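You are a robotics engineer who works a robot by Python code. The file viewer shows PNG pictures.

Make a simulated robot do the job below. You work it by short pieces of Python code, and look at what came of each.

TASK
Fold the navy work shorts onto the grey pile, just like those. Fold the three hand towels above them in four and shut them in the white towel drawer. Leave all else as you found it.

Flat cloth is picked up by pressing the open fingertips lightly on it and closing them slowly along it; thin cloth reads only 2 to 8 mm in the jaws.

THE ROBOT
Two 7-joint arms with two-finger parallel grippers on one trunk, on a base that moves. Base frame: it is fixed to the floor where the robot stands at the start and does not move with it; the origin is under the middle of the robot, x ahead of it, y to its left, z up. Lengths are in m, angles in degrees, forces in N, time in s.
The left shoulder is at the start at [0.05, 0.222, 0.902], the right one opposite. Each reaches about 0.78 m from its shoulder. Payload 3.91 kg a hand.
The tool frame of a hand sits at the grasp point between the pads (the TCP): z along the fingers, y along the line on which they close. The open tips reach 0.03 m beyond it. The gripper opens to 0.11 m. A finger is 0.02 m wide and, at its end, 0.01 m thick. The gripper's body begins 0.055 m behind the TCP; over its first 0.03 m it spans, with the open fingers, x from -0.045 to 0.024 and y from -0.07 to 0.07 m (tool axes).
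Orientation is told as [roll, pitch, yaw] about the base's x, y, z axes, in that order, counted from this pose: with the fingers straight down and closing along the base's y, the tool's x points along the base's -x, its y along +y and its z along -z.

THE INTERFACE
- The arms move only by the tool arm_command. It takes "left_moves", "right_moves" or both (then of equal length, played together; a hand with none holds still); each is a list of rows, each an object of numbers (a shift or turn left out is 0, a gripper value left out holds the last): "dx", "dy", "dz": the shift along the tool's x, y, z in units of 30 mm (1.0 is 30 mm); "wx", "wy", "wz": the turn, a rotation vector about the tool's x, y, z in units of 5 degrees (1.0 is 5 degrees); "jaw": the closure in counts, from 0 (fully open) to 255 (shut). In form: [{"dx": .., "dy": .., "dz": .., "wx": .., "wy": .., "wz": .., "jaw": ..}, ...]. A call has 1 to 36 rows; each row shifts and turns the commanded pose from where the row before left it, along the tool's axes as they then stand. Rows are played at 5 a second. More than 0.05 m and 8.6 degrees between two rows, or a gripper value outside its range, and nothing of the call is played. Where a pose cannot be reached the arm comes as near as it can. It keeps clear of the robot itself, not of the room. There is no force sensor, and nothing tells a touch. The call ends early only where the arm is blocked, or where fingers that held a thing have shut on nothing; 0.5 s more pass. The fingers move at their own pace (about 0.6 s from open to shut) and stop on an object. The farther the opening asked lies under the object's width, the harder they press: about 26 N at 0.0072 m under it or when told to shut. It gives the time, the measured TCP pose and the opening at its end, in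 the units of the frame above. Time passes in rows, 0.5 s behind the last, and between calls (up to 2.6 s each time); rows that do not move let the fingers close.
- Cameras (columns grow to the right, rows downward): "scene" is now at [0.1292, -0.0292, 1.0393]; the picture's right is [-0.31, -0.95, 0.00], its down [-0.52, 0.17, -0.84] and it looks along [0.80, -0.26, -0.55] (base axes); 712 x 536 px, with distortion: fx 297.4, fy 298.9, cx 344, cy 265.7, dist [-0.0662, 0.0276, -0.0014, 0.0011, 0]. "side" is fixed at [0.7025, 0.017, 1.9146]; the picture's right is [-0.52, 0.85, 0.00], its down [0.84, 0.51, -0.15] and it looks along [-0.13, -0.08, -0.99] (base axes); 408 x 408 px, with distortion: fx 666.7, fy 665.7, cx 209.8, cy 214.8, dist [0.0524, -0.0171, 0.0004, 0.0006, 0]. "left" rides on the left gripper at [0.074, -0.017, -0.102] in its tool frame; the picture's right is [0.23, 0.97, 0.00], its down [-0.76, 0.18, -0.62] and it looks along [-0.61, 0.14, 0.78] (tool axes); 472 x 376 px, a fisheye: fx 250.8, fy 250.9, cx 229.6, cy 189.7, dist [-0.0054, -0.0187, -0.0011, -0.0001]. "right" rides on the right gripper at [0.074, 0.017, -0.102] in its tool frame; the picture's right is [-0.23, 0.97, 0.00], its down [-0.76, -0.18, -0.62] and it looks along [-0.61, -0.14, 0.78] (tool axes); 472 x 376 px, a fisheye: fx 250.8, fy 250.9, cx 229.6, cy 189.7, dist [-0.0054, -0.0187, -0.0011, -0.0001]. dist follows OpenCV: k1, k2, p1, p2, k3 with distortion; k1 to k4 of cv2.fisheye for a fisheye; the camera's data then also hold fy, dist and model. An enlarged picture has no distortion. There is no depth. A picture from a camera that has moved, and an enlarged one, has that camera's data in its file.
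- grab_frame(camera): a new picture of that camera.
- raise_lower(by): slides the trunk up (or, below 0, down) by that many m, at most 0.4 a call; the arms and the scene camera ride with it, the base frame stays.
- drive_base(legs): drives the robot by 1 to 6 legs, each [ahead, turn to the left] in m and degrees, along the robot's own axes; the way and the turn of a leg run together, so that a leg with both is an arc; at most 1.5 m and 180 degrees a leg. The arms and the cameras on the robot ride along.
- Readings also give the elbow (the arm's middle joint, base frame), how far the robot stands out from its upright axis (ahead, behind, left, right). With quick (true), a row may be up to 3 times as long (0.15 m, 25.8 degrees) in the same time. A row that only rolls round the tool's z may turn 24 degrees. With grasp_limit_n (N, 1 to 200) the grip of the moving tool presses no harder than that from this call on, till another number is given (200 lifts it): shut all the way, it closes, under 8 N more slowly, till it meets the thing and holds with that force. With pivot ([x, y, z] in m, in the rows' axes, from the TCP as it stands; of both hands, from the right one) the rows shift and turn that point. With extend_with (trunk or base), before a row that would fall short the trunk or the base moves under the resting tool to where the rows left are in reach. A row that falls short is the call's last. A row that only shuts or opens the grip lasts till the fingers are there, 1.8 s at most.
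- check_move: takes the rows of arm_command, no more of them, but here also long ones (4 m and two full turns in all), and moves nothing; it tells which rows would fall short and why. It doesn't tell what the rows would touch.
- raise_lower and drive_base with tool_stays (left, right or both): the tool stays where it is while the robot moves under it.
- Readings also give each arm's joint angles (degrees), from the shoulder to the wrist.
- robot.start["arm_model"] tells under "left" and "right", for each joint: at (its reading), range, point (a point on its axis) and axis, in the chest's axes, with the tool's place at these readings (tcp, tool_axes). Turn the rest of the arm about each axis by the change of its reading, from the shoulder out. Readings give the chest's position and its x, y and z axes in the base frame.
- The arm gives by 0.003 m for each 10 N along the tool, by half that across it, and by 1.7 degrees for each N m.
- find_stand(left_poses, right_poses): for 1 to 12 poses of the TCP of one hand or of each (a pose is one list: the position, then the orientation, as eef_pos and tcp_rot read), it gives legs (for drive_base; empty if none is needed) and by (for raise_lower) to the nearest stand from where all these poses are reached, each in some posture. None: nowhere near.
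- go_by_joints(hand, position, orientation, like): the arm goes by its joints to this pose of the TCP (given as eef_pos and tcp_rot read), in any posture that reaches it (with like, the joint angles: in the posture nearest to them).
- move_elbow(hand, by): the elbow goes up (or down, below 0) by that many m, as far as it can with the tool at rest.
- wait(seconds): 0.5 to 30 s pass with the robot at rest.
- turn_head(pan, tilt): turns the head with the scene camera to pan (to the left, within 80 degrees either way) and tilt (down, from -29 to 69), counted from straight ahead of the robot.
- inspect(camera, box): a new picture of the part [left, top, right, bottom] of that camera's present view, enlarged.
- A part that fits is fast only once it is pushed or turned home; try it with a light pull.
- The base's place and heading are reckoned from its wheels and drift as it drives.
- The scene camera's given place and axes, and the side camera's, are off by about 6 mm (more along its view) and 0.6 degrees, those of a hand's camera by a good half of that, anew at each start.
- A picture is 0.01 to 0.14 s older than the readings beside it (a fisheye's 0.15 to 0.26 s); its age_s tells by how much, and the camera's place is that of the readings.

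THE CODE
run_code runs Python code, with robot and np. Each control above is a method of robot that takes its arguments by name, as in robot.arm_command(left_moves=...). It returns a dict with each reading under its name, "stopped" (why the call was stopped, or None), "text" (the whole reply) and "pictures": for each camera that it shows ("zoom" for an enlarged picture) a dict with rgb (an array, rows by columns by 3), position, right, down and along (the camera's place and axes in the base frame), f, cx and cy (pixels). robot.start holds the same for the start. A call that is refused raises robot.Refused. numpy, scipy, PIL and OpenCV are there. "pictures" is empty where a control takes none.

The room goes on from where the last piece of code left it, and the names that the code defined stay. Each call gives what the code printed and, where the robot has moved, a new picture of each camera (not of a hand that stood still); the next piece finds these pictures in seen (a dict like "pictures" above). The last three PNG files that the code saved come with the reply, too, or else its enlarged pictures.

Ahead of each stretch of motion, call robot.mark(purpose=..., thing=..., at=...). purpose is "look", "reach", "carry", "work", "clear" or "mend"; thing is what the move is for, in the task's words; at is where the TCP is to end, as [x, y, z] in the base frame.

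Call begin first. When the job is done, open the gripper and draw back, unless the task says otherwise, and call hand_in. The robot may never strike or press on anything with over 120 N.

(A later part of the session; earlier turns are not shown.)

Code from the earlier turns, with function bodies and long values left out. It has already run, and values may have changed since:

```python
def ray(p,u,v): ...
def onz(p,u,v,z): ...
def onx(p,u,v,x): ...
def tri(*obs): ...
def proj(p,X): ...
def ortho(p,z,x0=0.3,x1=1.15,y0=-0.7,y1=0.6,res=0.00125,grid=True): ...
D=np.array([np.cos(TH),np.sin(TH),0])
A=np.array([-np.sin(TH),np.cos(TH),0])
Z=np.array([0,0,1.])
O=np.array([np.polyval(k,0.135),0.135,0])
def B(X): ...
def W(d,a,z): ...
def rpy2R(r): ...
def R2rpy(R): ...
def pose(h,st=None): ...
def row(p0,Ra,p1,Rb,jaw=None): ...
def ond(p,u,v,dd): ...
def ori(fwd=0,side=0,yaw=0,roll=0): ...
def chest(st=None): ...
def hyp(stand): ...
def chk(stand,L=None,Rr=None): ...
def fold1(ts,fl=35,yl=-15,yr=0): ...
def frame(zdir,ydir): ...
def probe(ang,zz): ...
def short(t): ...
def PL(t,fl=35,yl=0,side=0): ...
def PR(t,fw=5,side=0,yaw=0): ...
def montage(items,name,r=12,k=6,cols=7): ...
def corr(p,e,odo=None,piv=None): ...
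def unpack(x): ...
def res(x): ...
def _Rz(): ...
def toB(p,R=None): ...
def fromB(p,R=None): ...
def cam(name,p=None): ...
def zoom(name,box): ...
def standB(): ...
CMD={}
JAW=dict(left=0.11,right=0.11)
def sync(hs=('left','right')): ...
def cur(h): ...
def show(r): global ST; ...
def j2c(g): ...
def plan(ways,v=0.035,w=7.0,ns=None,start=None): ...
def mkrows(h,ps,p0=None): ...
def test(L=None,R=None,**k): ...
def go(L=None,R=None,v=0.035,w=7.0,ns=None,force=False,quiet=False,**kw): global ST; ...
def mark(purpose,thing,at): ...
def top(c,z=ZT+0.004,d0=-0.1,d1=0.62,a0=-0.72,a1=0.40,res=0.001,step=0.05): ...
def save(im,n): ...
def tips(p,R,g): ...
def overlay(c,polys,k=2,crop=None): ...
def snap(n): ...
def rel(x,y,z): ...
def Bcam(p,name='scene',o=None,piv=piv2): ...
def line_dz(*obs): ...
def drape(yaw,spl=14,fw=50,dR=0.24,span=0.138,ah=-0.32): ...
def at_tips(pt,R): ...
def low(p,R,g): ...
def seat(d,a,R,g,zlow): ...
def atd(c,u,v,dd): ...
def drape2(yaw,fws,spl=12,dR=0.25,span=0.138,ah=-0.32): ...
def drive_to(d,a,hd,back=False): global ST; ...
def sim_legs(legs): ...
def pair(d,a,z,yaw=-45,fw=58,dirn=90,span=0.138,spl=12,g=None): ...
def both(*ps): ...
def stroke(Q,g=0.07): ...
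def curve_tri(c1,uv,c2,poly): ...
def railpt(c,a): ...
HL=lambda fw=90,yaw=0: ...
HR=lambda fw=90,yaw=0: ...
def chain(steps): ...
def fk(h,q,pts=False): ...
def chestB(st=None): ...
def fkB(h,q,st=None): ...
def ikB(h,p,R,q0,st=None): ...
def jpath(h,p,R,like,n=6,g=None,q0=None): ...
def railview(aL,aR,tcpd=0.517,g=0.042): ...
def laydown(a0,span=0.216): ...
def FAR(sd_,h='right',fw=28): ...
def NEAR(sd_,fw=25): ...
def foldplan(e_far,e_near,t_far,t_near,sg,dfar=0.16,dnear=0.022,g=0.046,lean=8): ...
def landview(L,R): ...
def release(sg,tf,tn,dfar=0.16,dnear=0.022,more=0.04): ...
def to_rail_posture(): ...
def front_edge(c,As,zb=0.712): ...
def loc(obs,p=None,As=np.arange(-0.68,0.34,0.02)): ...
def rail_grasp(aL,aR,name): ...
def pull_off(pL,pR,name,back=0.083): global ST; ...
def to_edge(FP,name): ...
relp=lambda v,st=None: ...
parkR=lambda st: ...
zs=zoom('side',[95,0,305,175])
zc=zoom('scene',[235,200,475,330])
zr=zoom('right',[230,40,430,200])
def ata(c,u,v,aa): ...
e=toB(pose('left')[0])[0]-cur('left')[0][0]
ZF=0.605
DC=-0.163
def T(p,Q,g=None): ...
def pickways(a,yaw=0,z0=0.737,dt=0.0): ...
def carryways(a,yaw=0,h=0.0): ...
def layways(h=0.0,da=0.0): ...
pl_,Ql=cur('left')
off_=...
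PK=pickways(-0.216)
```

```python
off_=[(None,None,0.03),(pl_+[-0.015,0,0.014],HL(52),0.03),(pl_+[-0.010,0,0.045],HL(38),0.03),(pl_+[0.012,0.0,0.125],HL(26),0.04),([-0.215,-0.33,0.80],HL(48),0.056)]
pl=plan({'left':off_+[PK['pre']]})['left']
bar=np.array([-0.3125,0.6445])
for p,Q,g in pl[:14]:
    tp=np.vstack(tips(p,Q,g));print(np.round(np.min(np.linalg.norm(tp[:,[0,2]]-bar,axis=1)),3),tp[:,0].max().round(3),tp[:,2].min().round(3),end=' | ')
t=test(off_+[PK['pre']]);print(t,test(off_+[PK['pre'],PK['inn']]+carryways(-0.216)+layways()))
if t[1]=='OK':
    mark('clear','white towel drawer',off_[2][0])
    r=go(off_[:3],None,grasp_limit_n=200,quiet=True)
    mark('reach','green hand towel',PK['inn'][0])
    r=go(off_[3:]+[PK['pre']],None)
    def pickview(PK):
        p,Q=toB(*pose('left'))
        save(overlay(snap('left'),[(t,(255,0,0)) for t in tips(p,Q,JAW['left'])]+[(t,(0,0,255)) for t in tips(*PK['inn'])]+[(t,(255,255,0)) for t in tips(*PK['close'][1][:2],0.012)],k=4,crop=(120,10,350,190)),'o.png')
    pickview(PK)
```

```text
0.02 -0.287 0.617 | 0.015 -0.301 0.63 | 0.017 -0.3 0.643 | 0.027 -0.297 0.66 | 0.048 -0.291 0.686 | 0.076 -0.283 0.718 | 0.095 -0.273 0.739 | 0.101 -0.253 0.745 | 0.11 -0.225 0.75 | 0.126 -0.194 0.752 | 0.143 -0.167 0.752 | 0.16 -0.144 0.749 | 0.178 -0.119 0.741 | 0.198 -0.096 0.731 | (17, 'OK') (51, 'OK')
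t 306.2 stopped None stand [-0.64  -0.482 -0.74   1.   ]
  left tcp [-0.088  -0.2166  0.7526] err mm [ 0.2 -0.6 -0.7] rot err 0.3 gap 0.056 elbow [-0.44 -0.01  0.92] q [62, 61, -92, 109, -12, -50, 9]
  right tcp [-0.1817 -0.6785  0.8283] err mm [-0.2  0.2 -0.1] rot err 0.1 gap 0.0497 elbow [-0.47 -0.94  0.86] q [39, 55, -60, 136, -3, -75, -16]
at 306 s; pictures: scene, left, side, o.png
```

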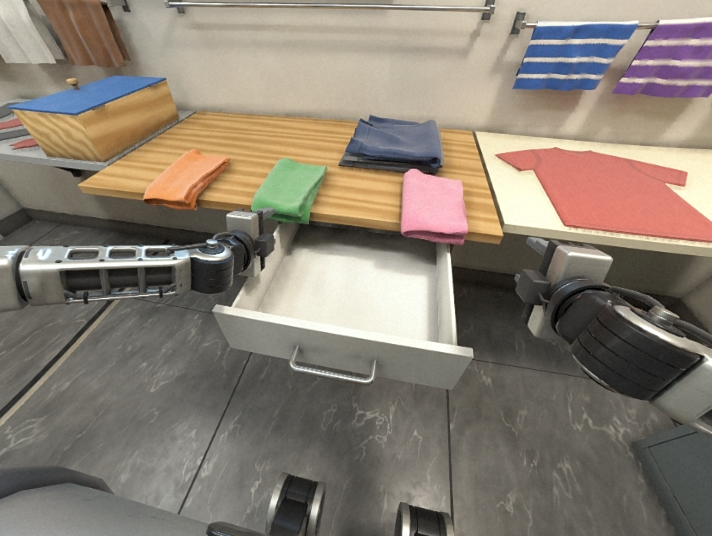

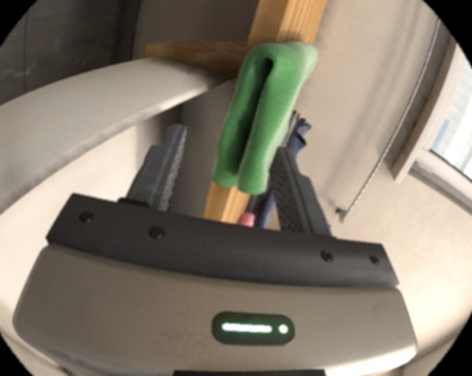

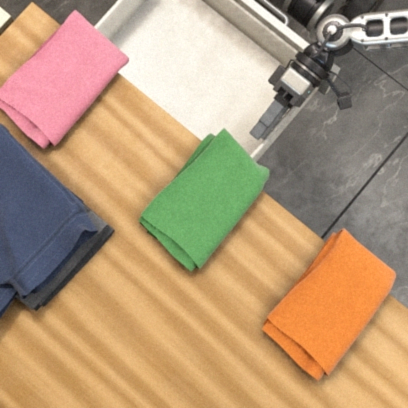

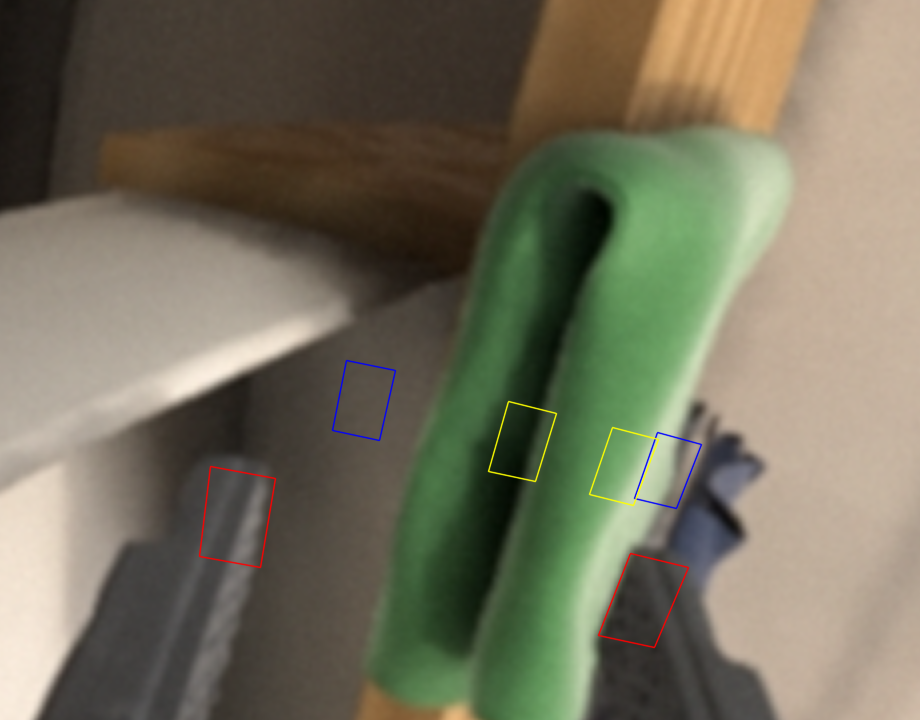

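```python
cl=cam('left')
print('top',atd(cl,288,117,-0.015),atd(cl,288,117,0.01),'bottom',atd(cl,226,122,-0.015))
def pickways(a,yaw=0,z0=0.7415,dt=0.001,g=0.068):
    Q=HL(70,yaw)
    return dict(pre=T([dt-0.06,a,z0+0.003],Q,g),inn=T([dt,a,z0],Q,g),close=[T([dt,a,0.747],Q,0.022),T([dt,a,0.749],Q,0.0),(None,)])
PK=pickways(-0.217)
r=go([T([-0.05,-0.217,0.743],HL(70),0.068),PK['inn']]+PK['close'],None,ns=[1,4,4,1,1])
save(zoom('left',[140,20,340,200])['rgb'],'o.png')
```

```text
top [-0.015  -0.1983  0.7671] [ 0.01   -0.2062  0.7663] bottom [-0.015  -0.2201  0.7225]
t 309.4 stopped None stand [-0.64  -0.482 -0.74   1.   ]
  left tcp [-0.0269 -0.2169  0.7591] err mm [ 0.3  0.1 -0.2] rot err 0.2 gap 0.0119 elbow [-0.41 -0.04  0.92] q [67, 54, -92, 96, -7, -43, 7]
  right tcp [-0.1818 -0.6785  0.8284] err mm [-0.3  0.2  0. ] rot err 0.1 gap 0.0497 elbow [-0.47 -0.94  0.86] q [39, 55, -60, 136, -3, -75, -16]
at 310 s; pictures: scene, left, side, o.png
```

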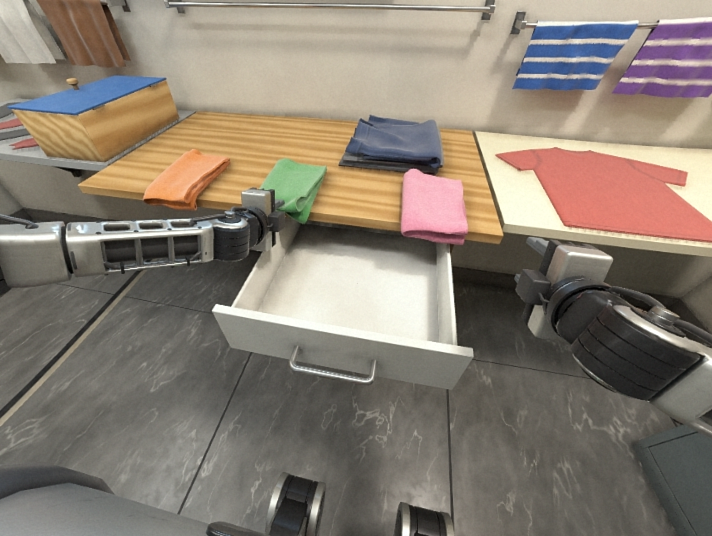

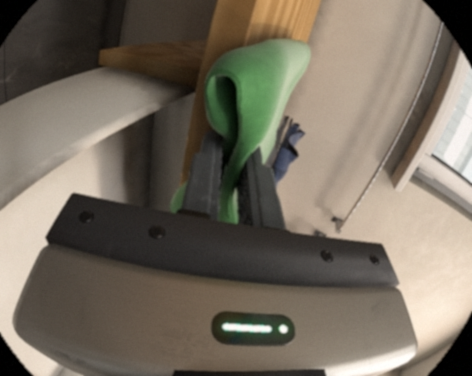

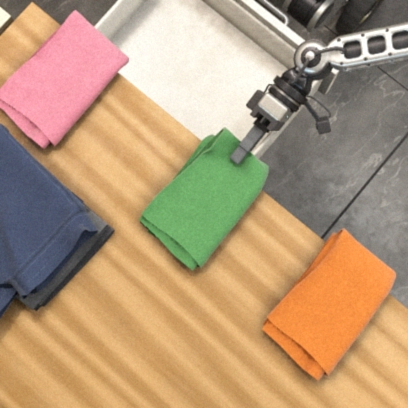

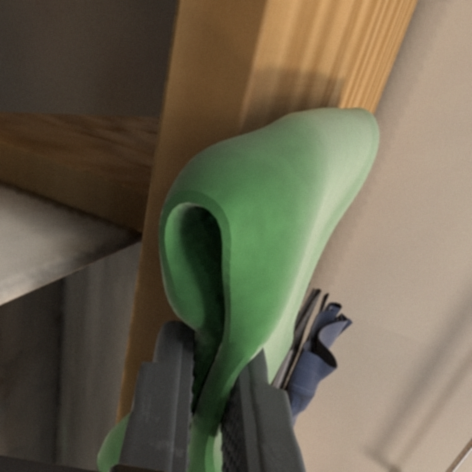

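```python
cw=carryways(-0.217)
mark('carry','green hand towel',layways()[-1][0])
r=go(cw[:2],None,v=0.028)
save(zoom('scene',[200,60,370,240])['rgb'],'s.png')
```

```text
t 312.1 stopped None stand [-0.64  -0.482 -0.74   1.003]
  left tcp [-0.0546 -0.2219  0.9589] err mm [ 0.9 -0.3 -1.1] rot err 0.1 gap 0.0117 elbow [-0.44 -0.    1.03] q [99, 64, -92, 107, 57, -46, -44]
  right tcp [-0.1816 -0.6785  0.8284] err mm [-0.1  0.2  0. ] rot err 0.1 gap 0.0497 elbow [-0.47 -0.94  0.87] q [39, 55, -60, 136, -3, -75, -16]
at 313 s; pictures: scene, left, side, s.png
```

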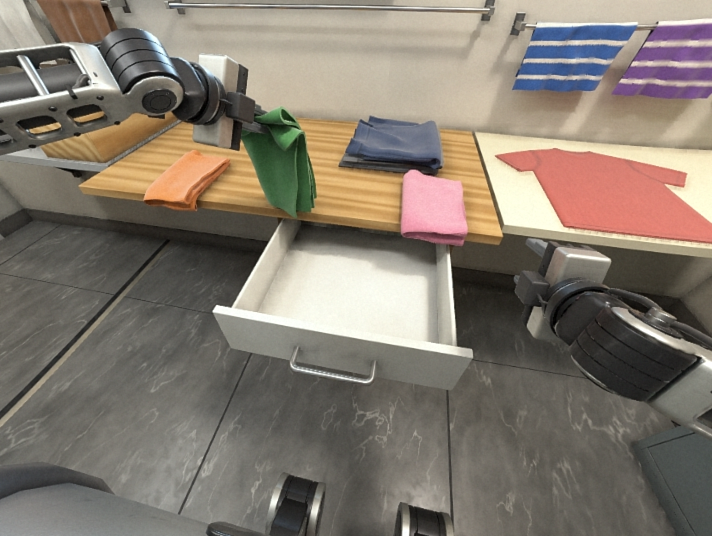

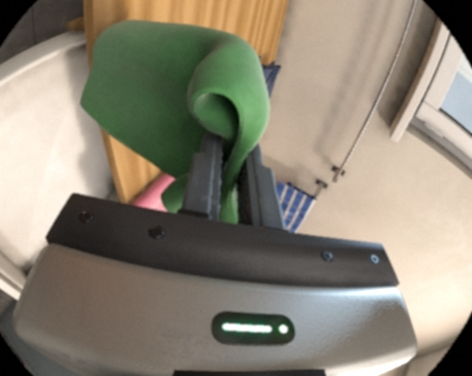

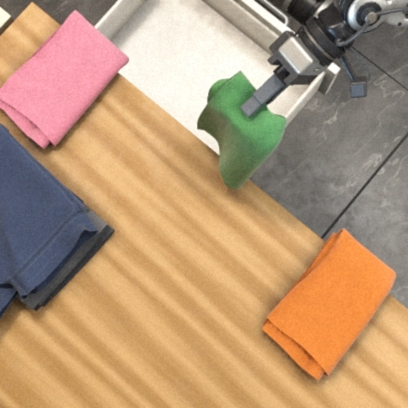

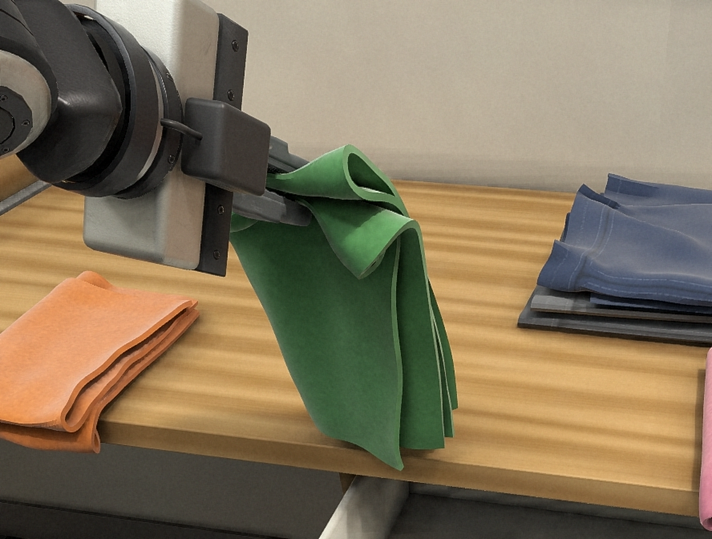

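```python
def carry2(a,h=0.0):
    return [T([-0.12,(a-0.545)/2-0.03,0.962],HL(50,-58)),T([DC,-0.535,0.93+h/2],HL(40,-88)),T([DC,-0.545,ZF+h+0.232],HL(36,-90))]
r=go(carry2(-0.217),None,v=0.028)
save(zoom('scene',[300,150,500,350])['rgb'],'s.png')
```

```text
t 317.4 stopped None stand [-0.64  -0.482 -0.74   1.   ]
  left tcp [-0.162  -0.5278  0.8603] err mm [ 1.  -0.5 -1. ] rot err 0.1 gap 0.0113 elbow [-0.3  -0.16  1.01] q [92, 23, -90, 87, 109, -59, -120]
  right tcp [-0.1817 -0.6786  0.8282] err mm [-0.2  0.1 -0.2] rot err 0.1 gap 0.0497 elbow [-0.47 -0.94  0.86] q [39, 55, -60, 136, -3, -75, -16]
at 318 s; pictures: scene, left, side, s.png
```

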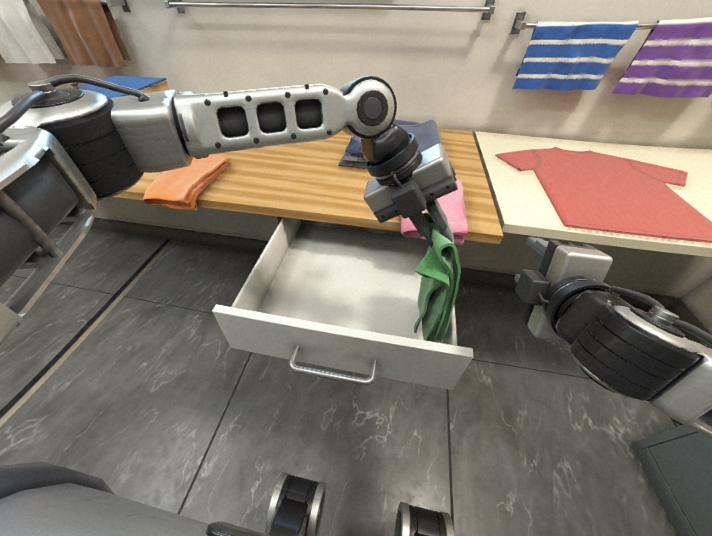

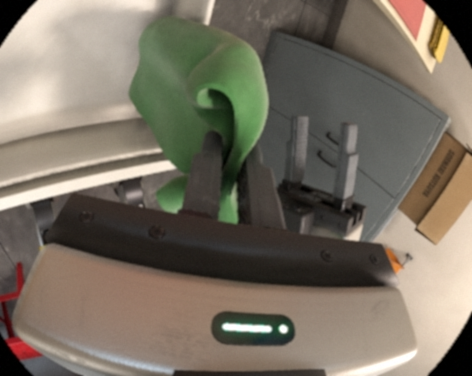

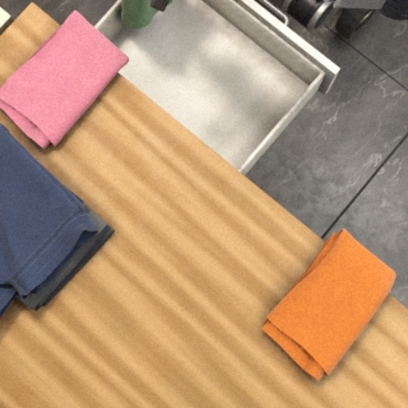

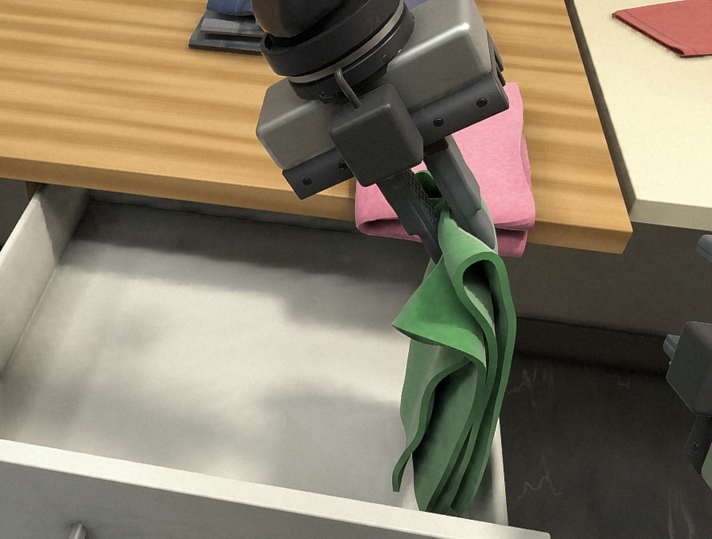

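```python
import inspect as _i
print(cur('left'))
for w in layways(0,0.012): print(w[0], w[0]+0.03*w[1][:,2], w[1][:,2], w[2])
c1=snap('scene'); save(c1['rgb'] if isinstance(c1,dict) else c1,'a.png')
c2=snap('side'); save(c2['rgb'] if isinstance(c2,dict) else c2,'b.png')
c3=snap('left'); save(c3['rgb'] if isinstance(c3,dict) else c3,'c.png')
```

```text
(array([-0.163 , -0.5274,  0.8613]), array([[ 1.    ,  0.    ,  0.    ],
       [ 0.    , -0.809 , -0.5878],
       [-0.    ,  0.5878, -0.809 ]]))
[-0.163  -0.5181  0.8305] [-0.163 -0.54   0.81 ] [ 0.     -0.7314 -0.682 ] None
[-0.163  -0.4822  0.8186] [-0.163 -0.503  0.797] [ 0.     -0.6947 -0.7193] None
[-0.163  -0.4437  0.794 ] [-0.163 -0.463  0.771] [ 0.     -0.6428 -0.766 ] None
[-0.163  -0.3958  0.7476] [-0.163 -0.413  0.723] [ 0.     -0.5736 -0.8192] None
[-0.163  -0.3545  0.6927] [-0.163 -0.37   0.667] [ 0.     -0.515  -0.8572] None
[-0.163  -0.3275  0.6512] [-0.163 -0.342  0.625] [ 0.     -0.4848 -0.8746] None
at 319 s; pictures: a.png, b.png, c.png
```

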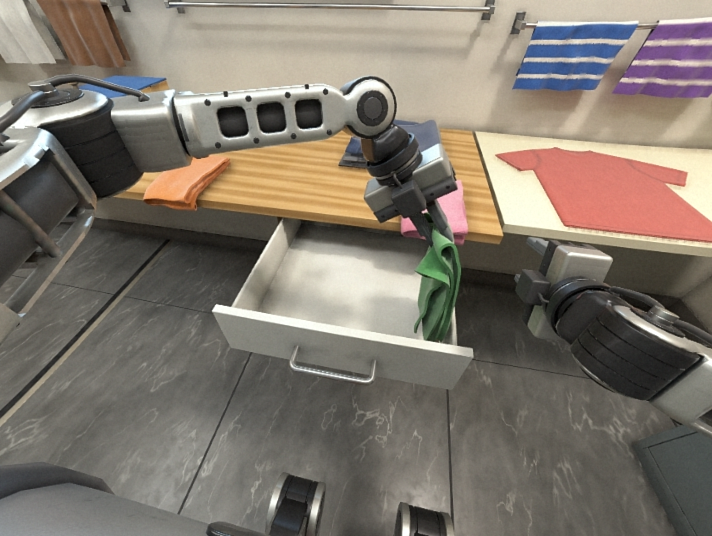

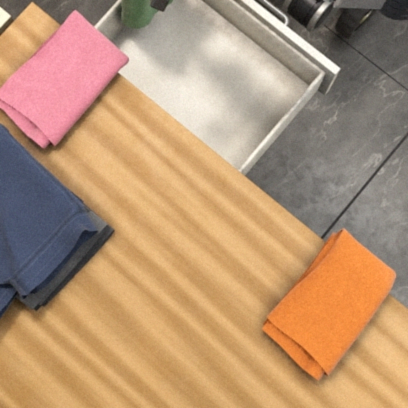

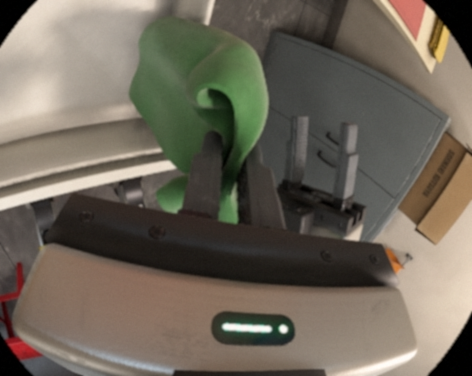

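```python
z=zoom('scene',[370,190,510,370]); save(z['rgb'],'a.png')
z2=zoom('side',[90,0,220,80]); save(z2['rgb'],'b.png')
print(standB(), pose('left'))
```

```text
[-0.6397 -0.4823 -0.7396  1.0005] (array([ 0.2787, -0.3698,  0.8603]), array([[ 0.991 , -0.1085, -0.0786],
       [-0.134 , -0.8027, -0.5811],
       [ 0.    ,  0.5864, -0.81  ]]))
at 319 s; pictures: a.png, b.png
```

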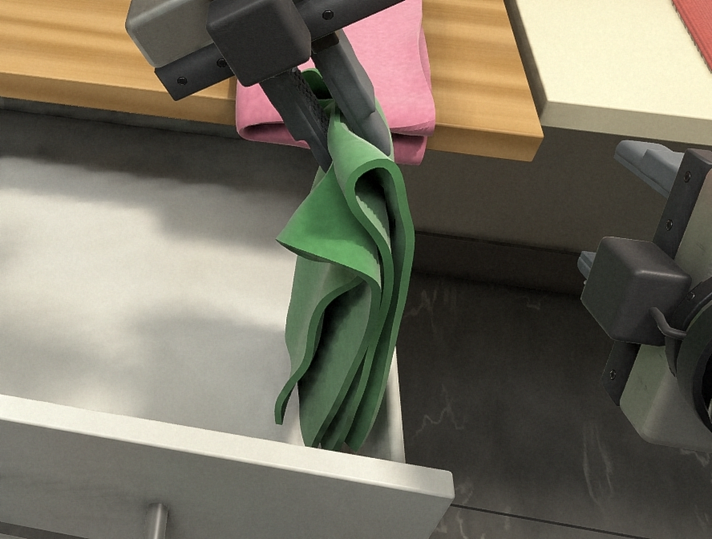

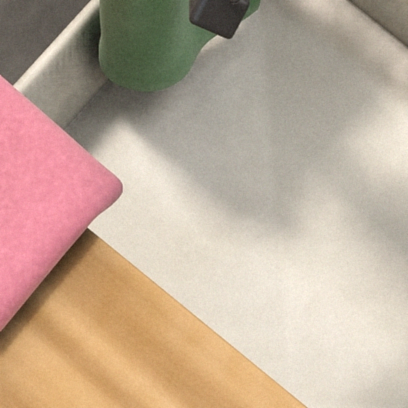

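```python
def lay3(h=0.0,da=0.0,dc=None):
    dc=DC if dc is None else dc
    return [T([dc,a+da,ZF+h+zz],HL(fw,-90)) for a,zz,fw in ((-0.527,0.208,36),(-0.497,0.183,36),(-0.461,0.155,35),(-0.414,0.111,33),(-0.372,0.058,31),(-0.345,0.020,29))]
W=lay3()
print(test(W,None))
mark('carry','green hand towel',W[-1][0])
r=go(W,None,v=0.025)
z=zoom('scene',[280,190,500,370]); save(z['rgb'],'a.png')
z2=zoom('side',[90,0,290,150]); save(z2['rgb'],'b.png')
```

```text
Traceback (most recent call last):
  File "code110", line 6, in <module>
    print(test(W,None))
          ~~~~^^^^^^^^
  File "code14", line 72, in test
    return n,short(robot.check_move(**{h+'_moves':mkrows(h,[ps[i] for i in idx])[0] for h,ps in pl.items()})['text'])
                                                  ~~~~~~^^^^^^^^^^^^^^^^^^^^^^^^
  File "code14", line 67, in mkrows
    q,Q=fromB(q,Q);rows.append(row(p,R,q,Q,j2c(g)));p,R=q,Q
        ~~~~~^^^^^
  File "code14", line 11, in fromB
    q=ODO['piv']+_Rz().T@(W(*p)-np.array([*ODO['o'][:2],0])-ODO['piv'])
                          ~^^^^
TypeError: 'list' object is not callable
at 319 s; pictures: none, as the robot has not moved
```

```python
def W(d,a,z): return O+D*d+A*a+Z*z
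print(fromB(cur('left')[0]), CMD['left'][0], pose('left')[0])
assert np.linalg.norm(fromB(cur('left')[0])-CMD['left'][0])<1e-6
LW=lay3()
print(test(LW,None))
mark('carry','green hand towel',LW[-1][0])
r=go(LW,None,v=0.025)
z=zoom('scene',[280,190,500,370]); save(z['rgb'],'a.png')
z2=zoom('side',[90,0,290,150]); save(z2['rgb'],'b.png')
```

```text
[ 0.2778 -0.3692  0.8613] [ 0.2778 -0.3692  0.8613] [ 0.2787 -0.3698  0.8603]
(11, 'OK')
t 321.8 stopped None stand [-0.64  -0.482 -0.74   1.   ]
  left tcp [-0.163  -0.3307  0.6505] err mm [ 0.  -0.3 -0.7] rot err 0.6 gap 0.0115 elbow [-0.37 -0.07  0.92] q [71, 44, -97, 84, 106, -51, -151]
  right tcp [-0.1818 -0.6786  0.8283] err mm [-0.3  0.1 -0.1] rot err 0.1 gap 0.0497 elbow [-0.47 -0.94  0.86] q [39, 55, -60, 136, -3, -75, -16]
at 322 s; pictures: scene, left, side, a.png, b.png
```

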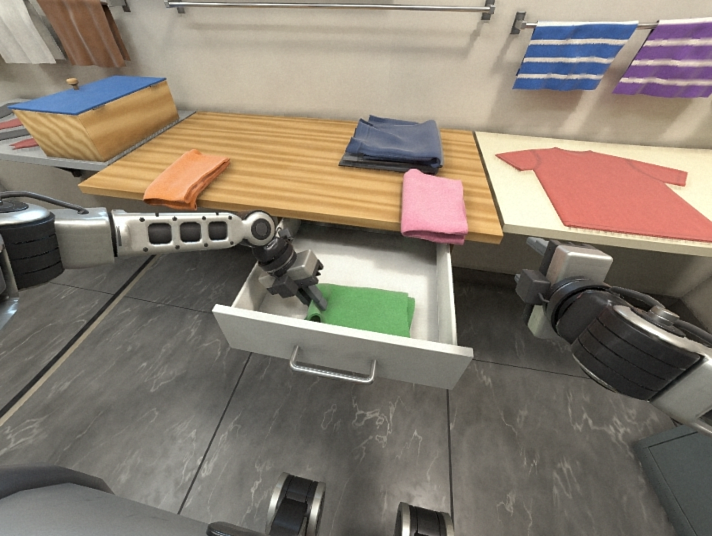

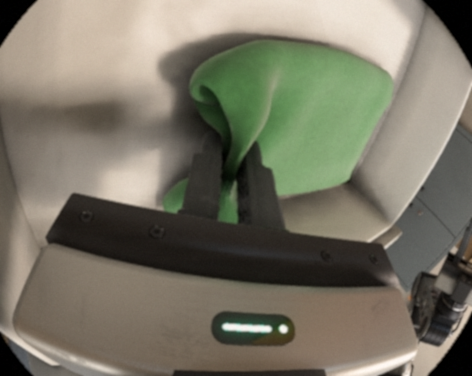

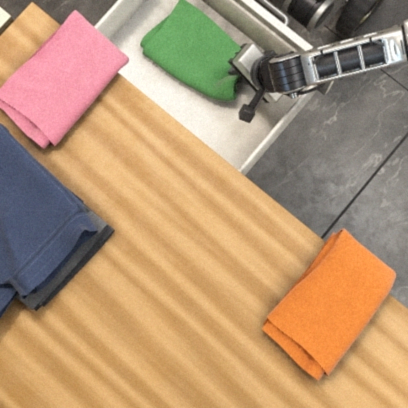

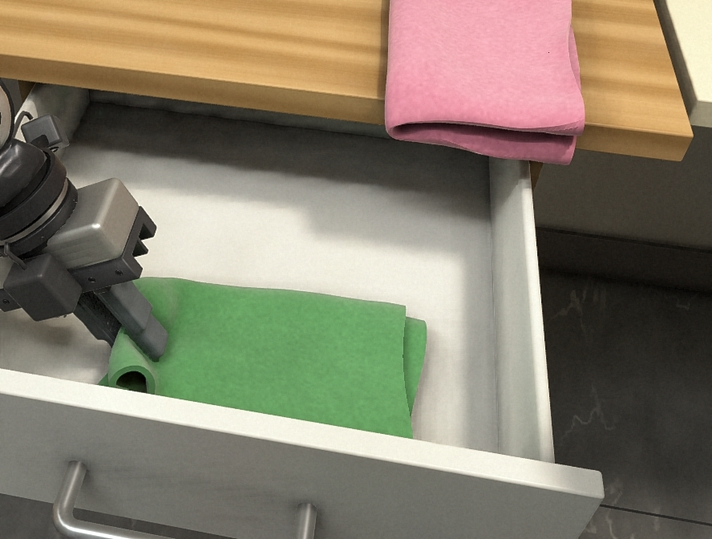

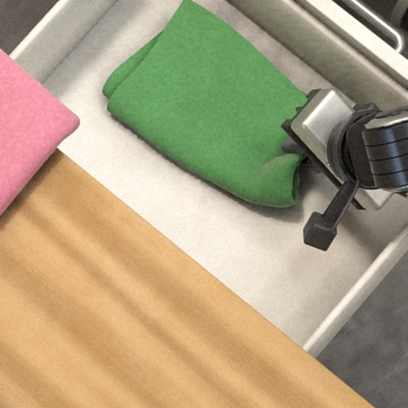

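```python
def relways(h=0.0,da=0.0,dc=None):
    dc=DC if dc is None else dc
    return [T([dc,-0.344+da,ZF+h+0.021],HL(29,-90),0.028),T([dc,-0.316+da,ZF+h+0.058],HL(29,-90),0.030),T([dc,-0.315+da,ZF+h+0.12],HL(33,-82),0.04)]
RW=relways()+[T([-0.135,-0.40,0.775],HL(50,-48),0.06)]
print(test(RW,None))
PK=pickways(-0.555)
mark('clear','green hand towel',RW[-1][0])
r=go(RW,None,ns=[2,3,2,6])
z=zoom('scene',[280,190,500,370]); save(z['rgb'],'a.png')
z2=zoom('side',[90,0,290,150]); save(z2['rgb'],'b.png')
```

```text
(11, 'OK')
t 325.0 stopped None stand [-0.64  -0.482 -0.74   1.   ]
  left tcp [-0.1507 -0.3837  0.7932] err mm [-0.3 -0.7 -1.1] rot err 0.2 gap 0.0596 elbow [-0.4  -0.03  0.96] q [80, 54, -95, 115, 59, -33, -63]
  right tcp [-0.1817 -0.6784  0.8284] err mm [-0.2  0.3  0. ] rot err 0.1 gap 0.0497 elbow [-0.47 -0.94  0.86] q [39, 55, -60, 136, -3, -75, -16]
at 325 s; pictures: scene, left, side, a.png, b.png
```

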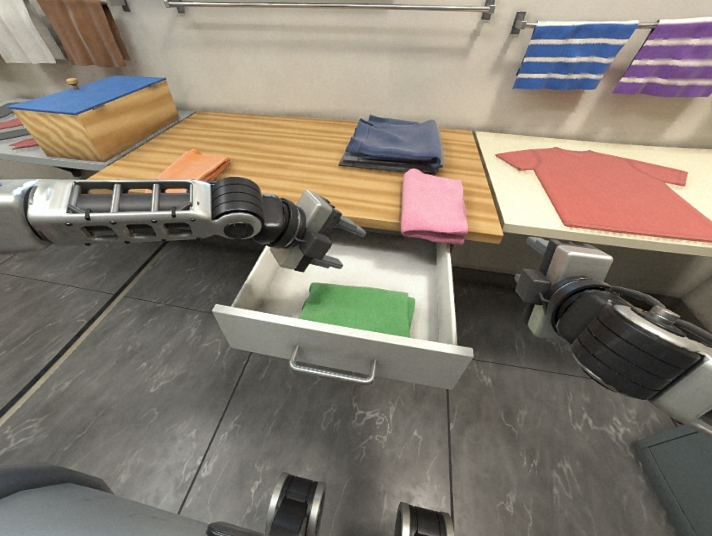

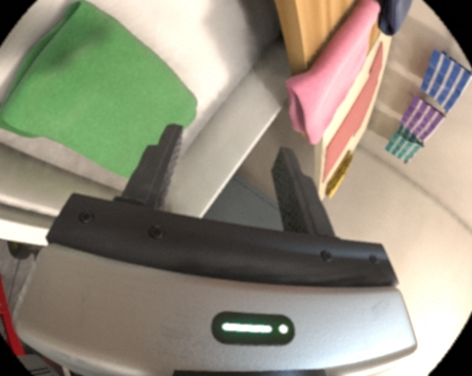

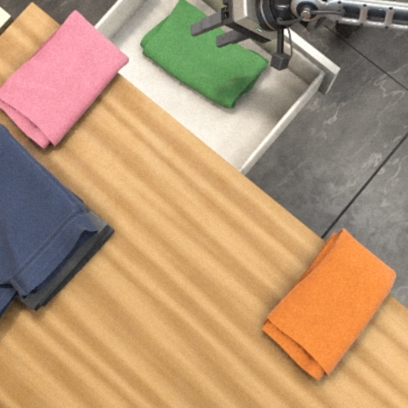

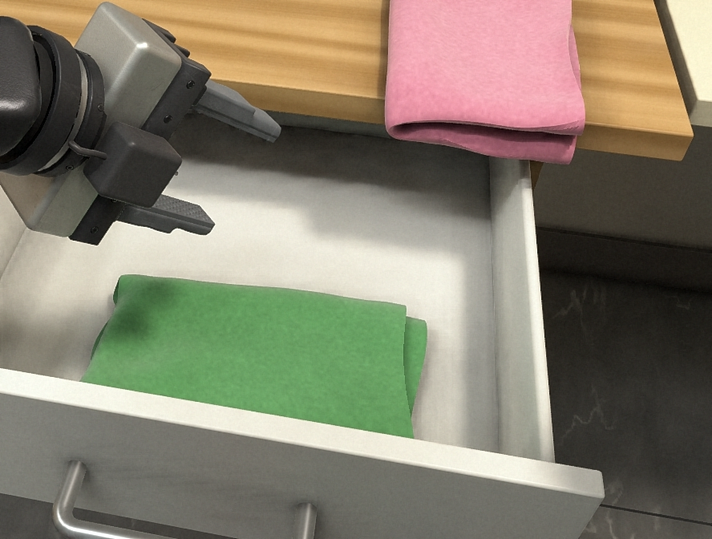

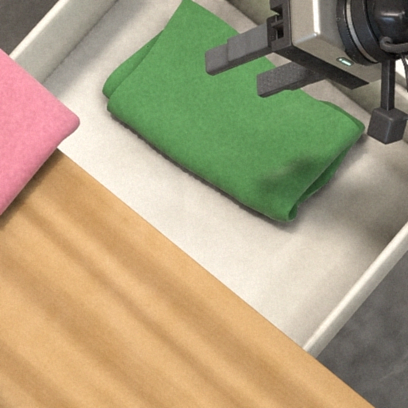

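```python
z=zoom('left',[0,0,220,190]); save(z['rgb'],'a.png')
z2=zoom('side',[130,0,290,120]); save(top(z2,z=ZF+0.015,d0=-0.3,d1=0.0,a0=-0.62,a1=-0.2,res=0.0005),'b.png')
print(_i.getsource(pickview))
pickview(PK)
```

```text
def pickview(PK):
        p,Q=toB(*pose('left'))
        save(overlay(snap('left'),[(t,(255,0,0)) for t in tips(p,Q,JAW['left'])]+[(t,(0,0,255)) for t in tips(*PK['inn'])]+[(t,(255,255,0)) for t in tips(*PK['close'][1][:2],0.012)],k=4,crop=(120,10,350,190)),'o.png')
at 325 s; pictures: a.png, b.png, o.png
```

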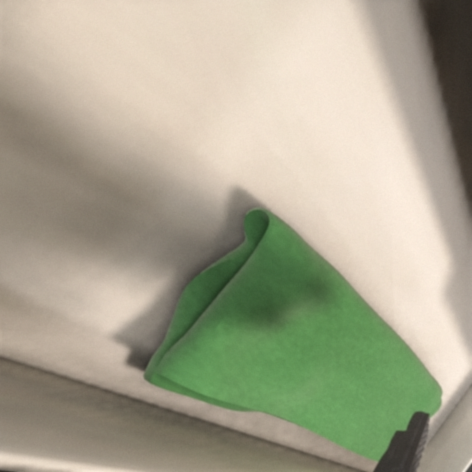

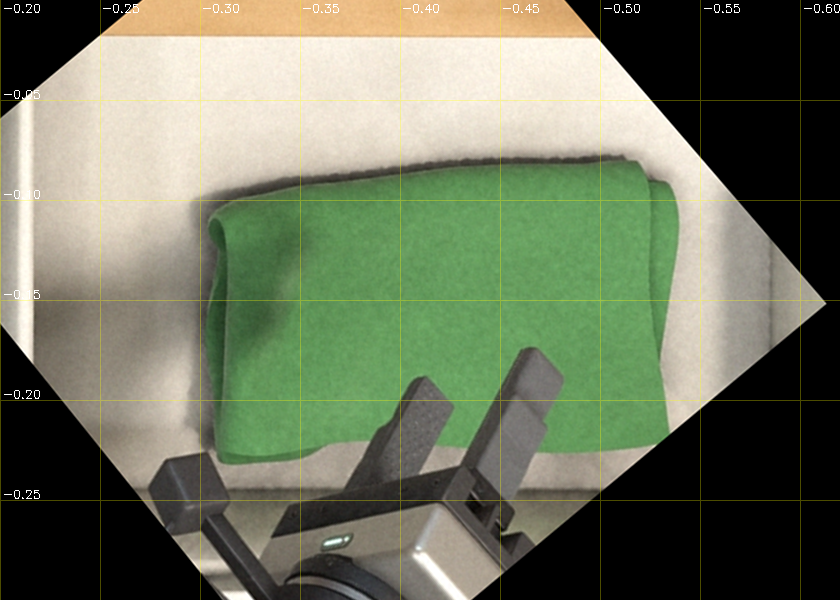

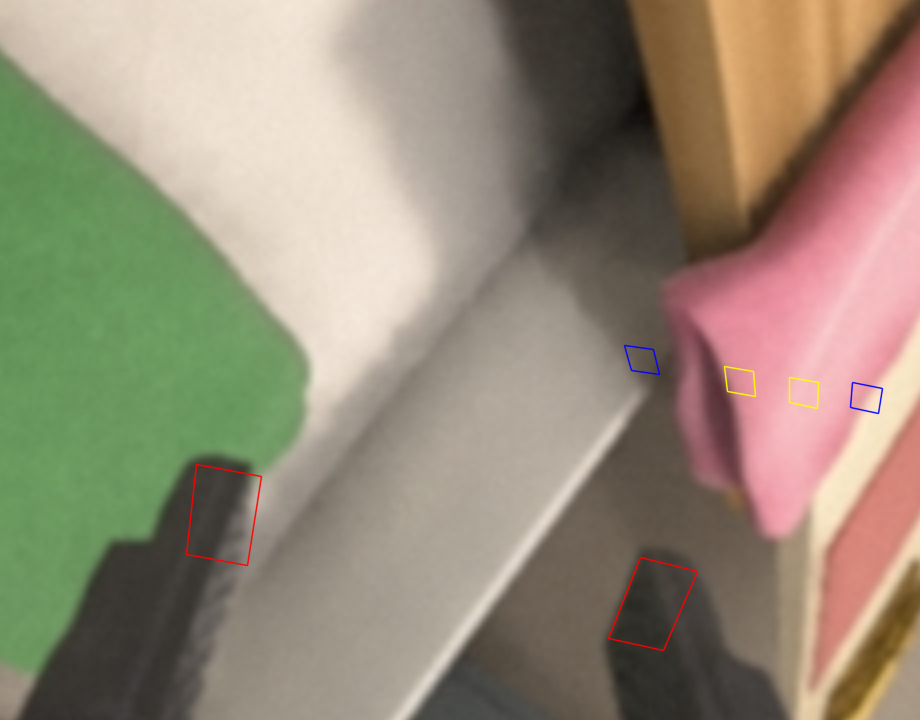

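```python
zs_=zoom('scene',[290,260,430,345]); save(zs_['rgb'],'a.png')
zd_=zoom('side',[195,40,285,120]); save(zd_['rgb'],'b.png')
zl_=zoom('left',[0,0,110,150]); save(zl_['rgb'],'c.png')
```

```text
at 325 s; pictures: a.png, b.png, c.png
```

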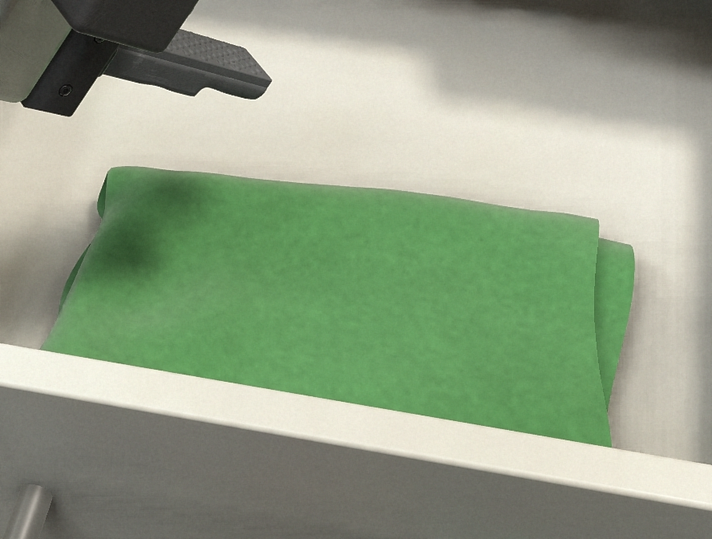

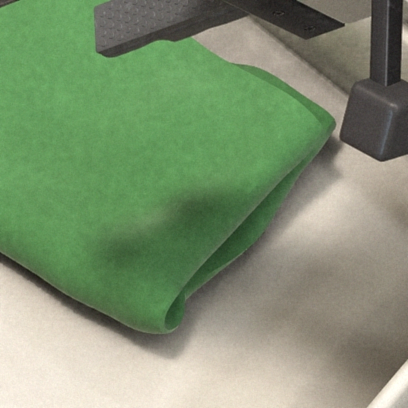

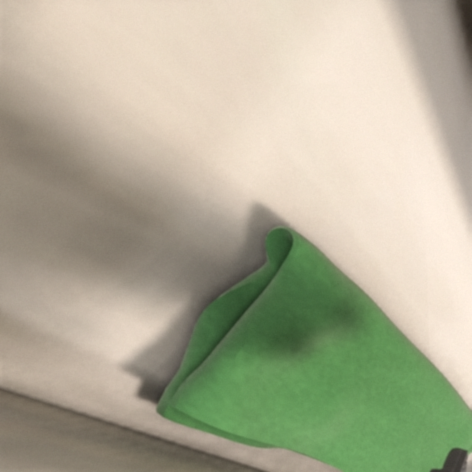

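```python
print('far top loop',tri((zs_,110,168),(zd_,166,315),(zl_,293,238)))
print('near corner',tri((zd_,334,122),(zl_,168,408)))
for zz in (0.61,0.62,0.63): print(zz,onz(zs_,598,219,zz),onz(zs_,633,246,zz))
```

```text
far top loop (array([-0.1087, -0.31  ,  0.6331]), [0.0024, 0.0021, 0.0007])
near corner (array([-0.1948, -0.2922,  0.7189]), [0.0002, 0.0002])
0.61 [-0.0752 -0.5255  0.61  ] [-0.0877 -0.5411  0.61  ]
0.62 [-0.084  -0.5243  0.62  ] [-0.0963 -0.5397  0.62  ]
0.63 [-0.0928 -0.5231  0.63  ] [-0.1048 -0.5382  0.63  ]
at 325 s; pictures: none, as the robot has not moved
```

```python
PK=pickways(-0.555)
WW=[T([-0.105,-0.505,0.756],HL(63,-16),0.066),PK['pre']]
print(test(WW,None))
mark('reach','pink hand towel',PK['inn'][0])
r=go(WW,None)
pickview(PK)
z=zoom('scene',[370,150,510,290]); save(overlay(z,[(t,(0,0,255)) for t in tips(*PK['inn'])],k=1),'a.png')
```

```text
(8, 'OK')
t 327.0 stopped None stand [-0.64  -0.482 -0.74   1.   ]
  left tcp [-0.087  -0.5551  0.7548] err mm [ 0.2 -0.1  0. ] rot err 0.4 gap 0.0664 elbow [-0.34 -0.28  0.84] q [57, 1, -84, 81, -13, -79, -2]
  right tcp [-0.1817 -0.6783  0.8285] err mm [-0.3  0.4  0.1] rot err 0.1 gap 0.0497 elbow [-0.47 -0.94  0.86] q [39, 55, -60, 136, -3, -75, -16]
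at 327 s; pictures: scene, left, side, o.png, a.png
```

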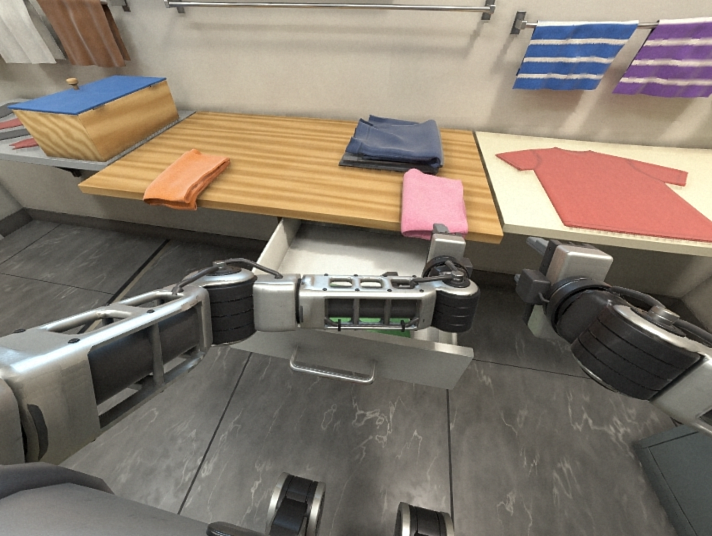

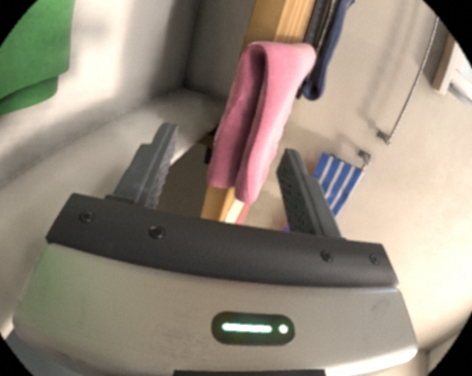

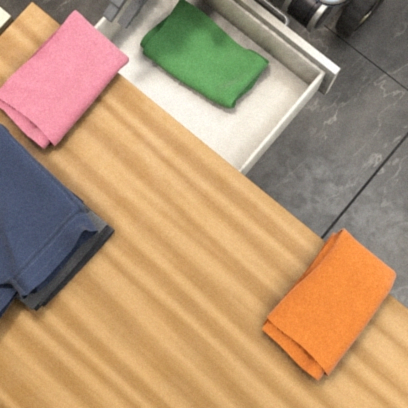

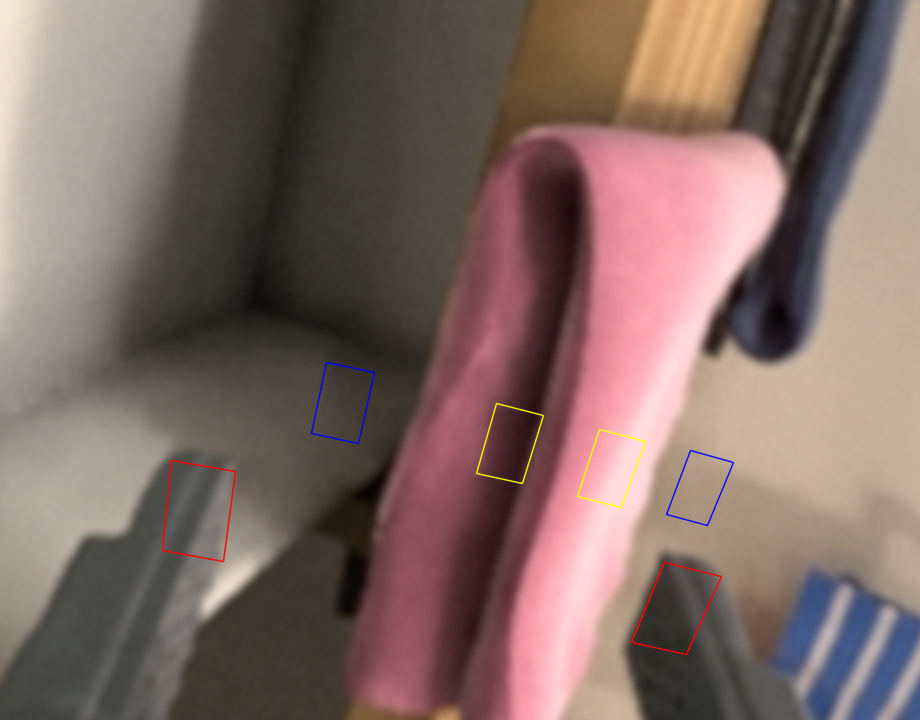

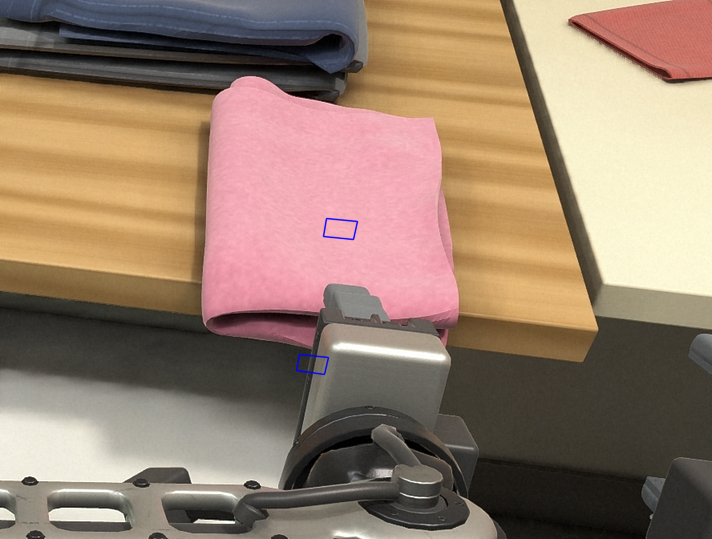

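```python
a=-0.555
r=go([T([-0.05,a,0.743],HL(70),0.068),PK['inn']]+PK['close'],None,ns=[1,4,4,1,1])
print(carryways(a)[:2], carry2(a,0.022))
```

```text
t 330.2 stopped None stand [-0.64  -0.482 -0.74   1.   ]
  left tcp [-0.0261 -0.5551  0.7593] err mm [ 1.1 -0.1  0. ] rot err 0.4 gap 0.0126 elbow [-0.33 -0.3   0.86] q [61, -2, -83, 66, -10, -68, -3]
  right tcp [-0.1818 -0.6785  0.8283] err mm [-0.3  0.2 -0.1] rot err 0.1 gap 0.0497 elbow [-0.47 -0.94  0.86] q [39, 55, -60, 136, -3, -75, -16]
[(array([-0.0324, -0.555 ,  0.8422]), array([[-0.    ,  0.4067,  0.9135],
       [ 1.    ,  0.    ,  0.    ],
       [-0.    ,  0.9135, -0.4067]]), None), (array([-0.0554, -0.5396,  0.96  ]), array([[ 0.2079,  0.4891,  0.8471],
       [ 0.9781, -0.104 , -0.1801],
       [-0.    ,  0.866 , -0.5   ]]), None)] [(array([-0.1322, -0.5605,  0.9813]), array([[ 0.848 ,  0.3406,  0.4059],
       [ 0.5299, -0.5451, -0.6496],
       [-0.    ,  0.766 , -0.6428]]), None), (array([-0.1637, -0.5157,  0.964 ]), array([[ 0.9994,  0.0267,  0.0224],
       [ 0.0349, -0.7656, -0.6424],
       [-0.    ,  0.6428, -0.766 ]]), None), (array([-0.163 , -0.5274,  0.8833]), array([[ 1.    ,  0.    ,  0.    ],
       [ 0.    , -0.809 , -0.5878],
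       [-0.    ,  0.5878, -0.809 ]]), None)]
at 330 s; pictures: scene, left, side
```

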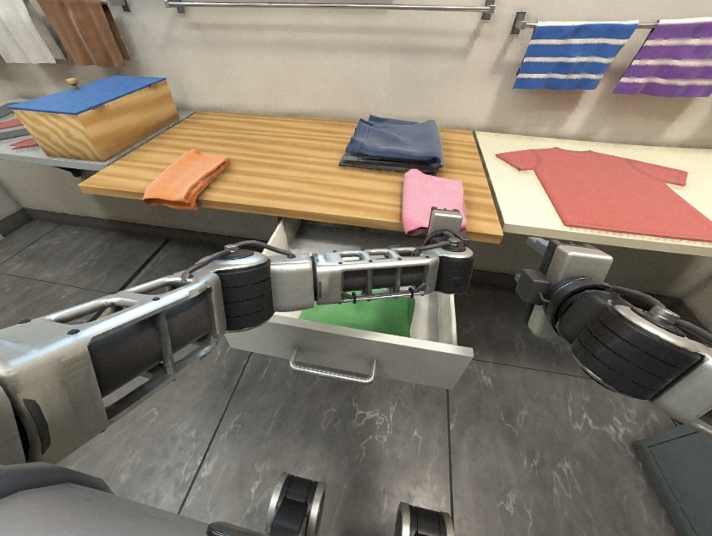

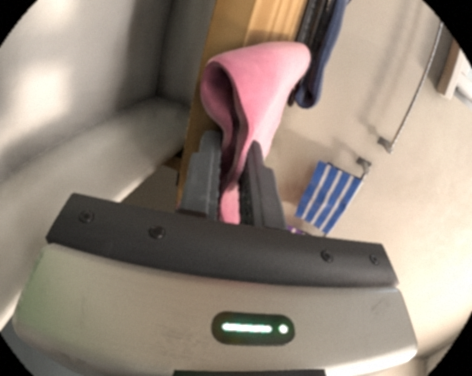

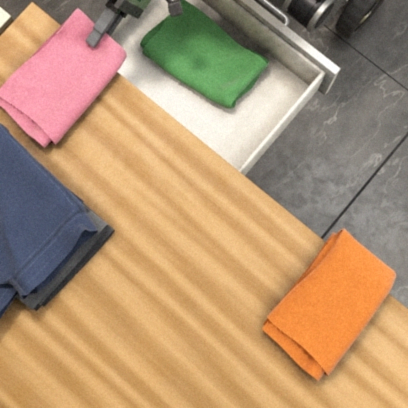

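```python
h=0.02
CW=[T([-0.005,a,0.83],HL(66,0)),T([-0.03,a+0.003,0.945],HL(60,-12)),T([-0.115,-0.545,0.965],HL(50,-58)),T([DC+0.003,-0.535,0.94],HL(40,-88)),T([DC+0.003,-0.54,ZF+h+0.232],HL(36,-90))]
print(test(CW,None))
mark('carry','pink hand towel',lay3(h)[-1][0])
r=go(CW,None,v=0.03,w=6)
z=zoom('scene',[370,190,510,370]); save(z['rgb'],'a.png')
z2=zoom('side',[90,0,220,80]); save(z2['rgb'],'b.png')
```

```text
(22, 'OK')
t 336.4 stopped None stand [-0.64  -0.482 -0.74   1.   ]
  left tcp [-0.1593 -0.5226  0.8816] err mm [ 0.7 -0.3  0.3] rot err 0.3 gap 0.0121 elbow [-0.31 -0.19  0.92] q [72, 18, -58, 86, 87, -82, -117]
  right tcp [-0.1817 -0.6785  0.8283] err mm [-0.2  0.2 -0.1] rot err 0.1 gap 0.0497 elbow [-0.47 -0.94  0.86] q [39, 55, -60, 136, -3, -75, -16]
at 337 s; pictures: scene, left, side, a.png, b.png
```

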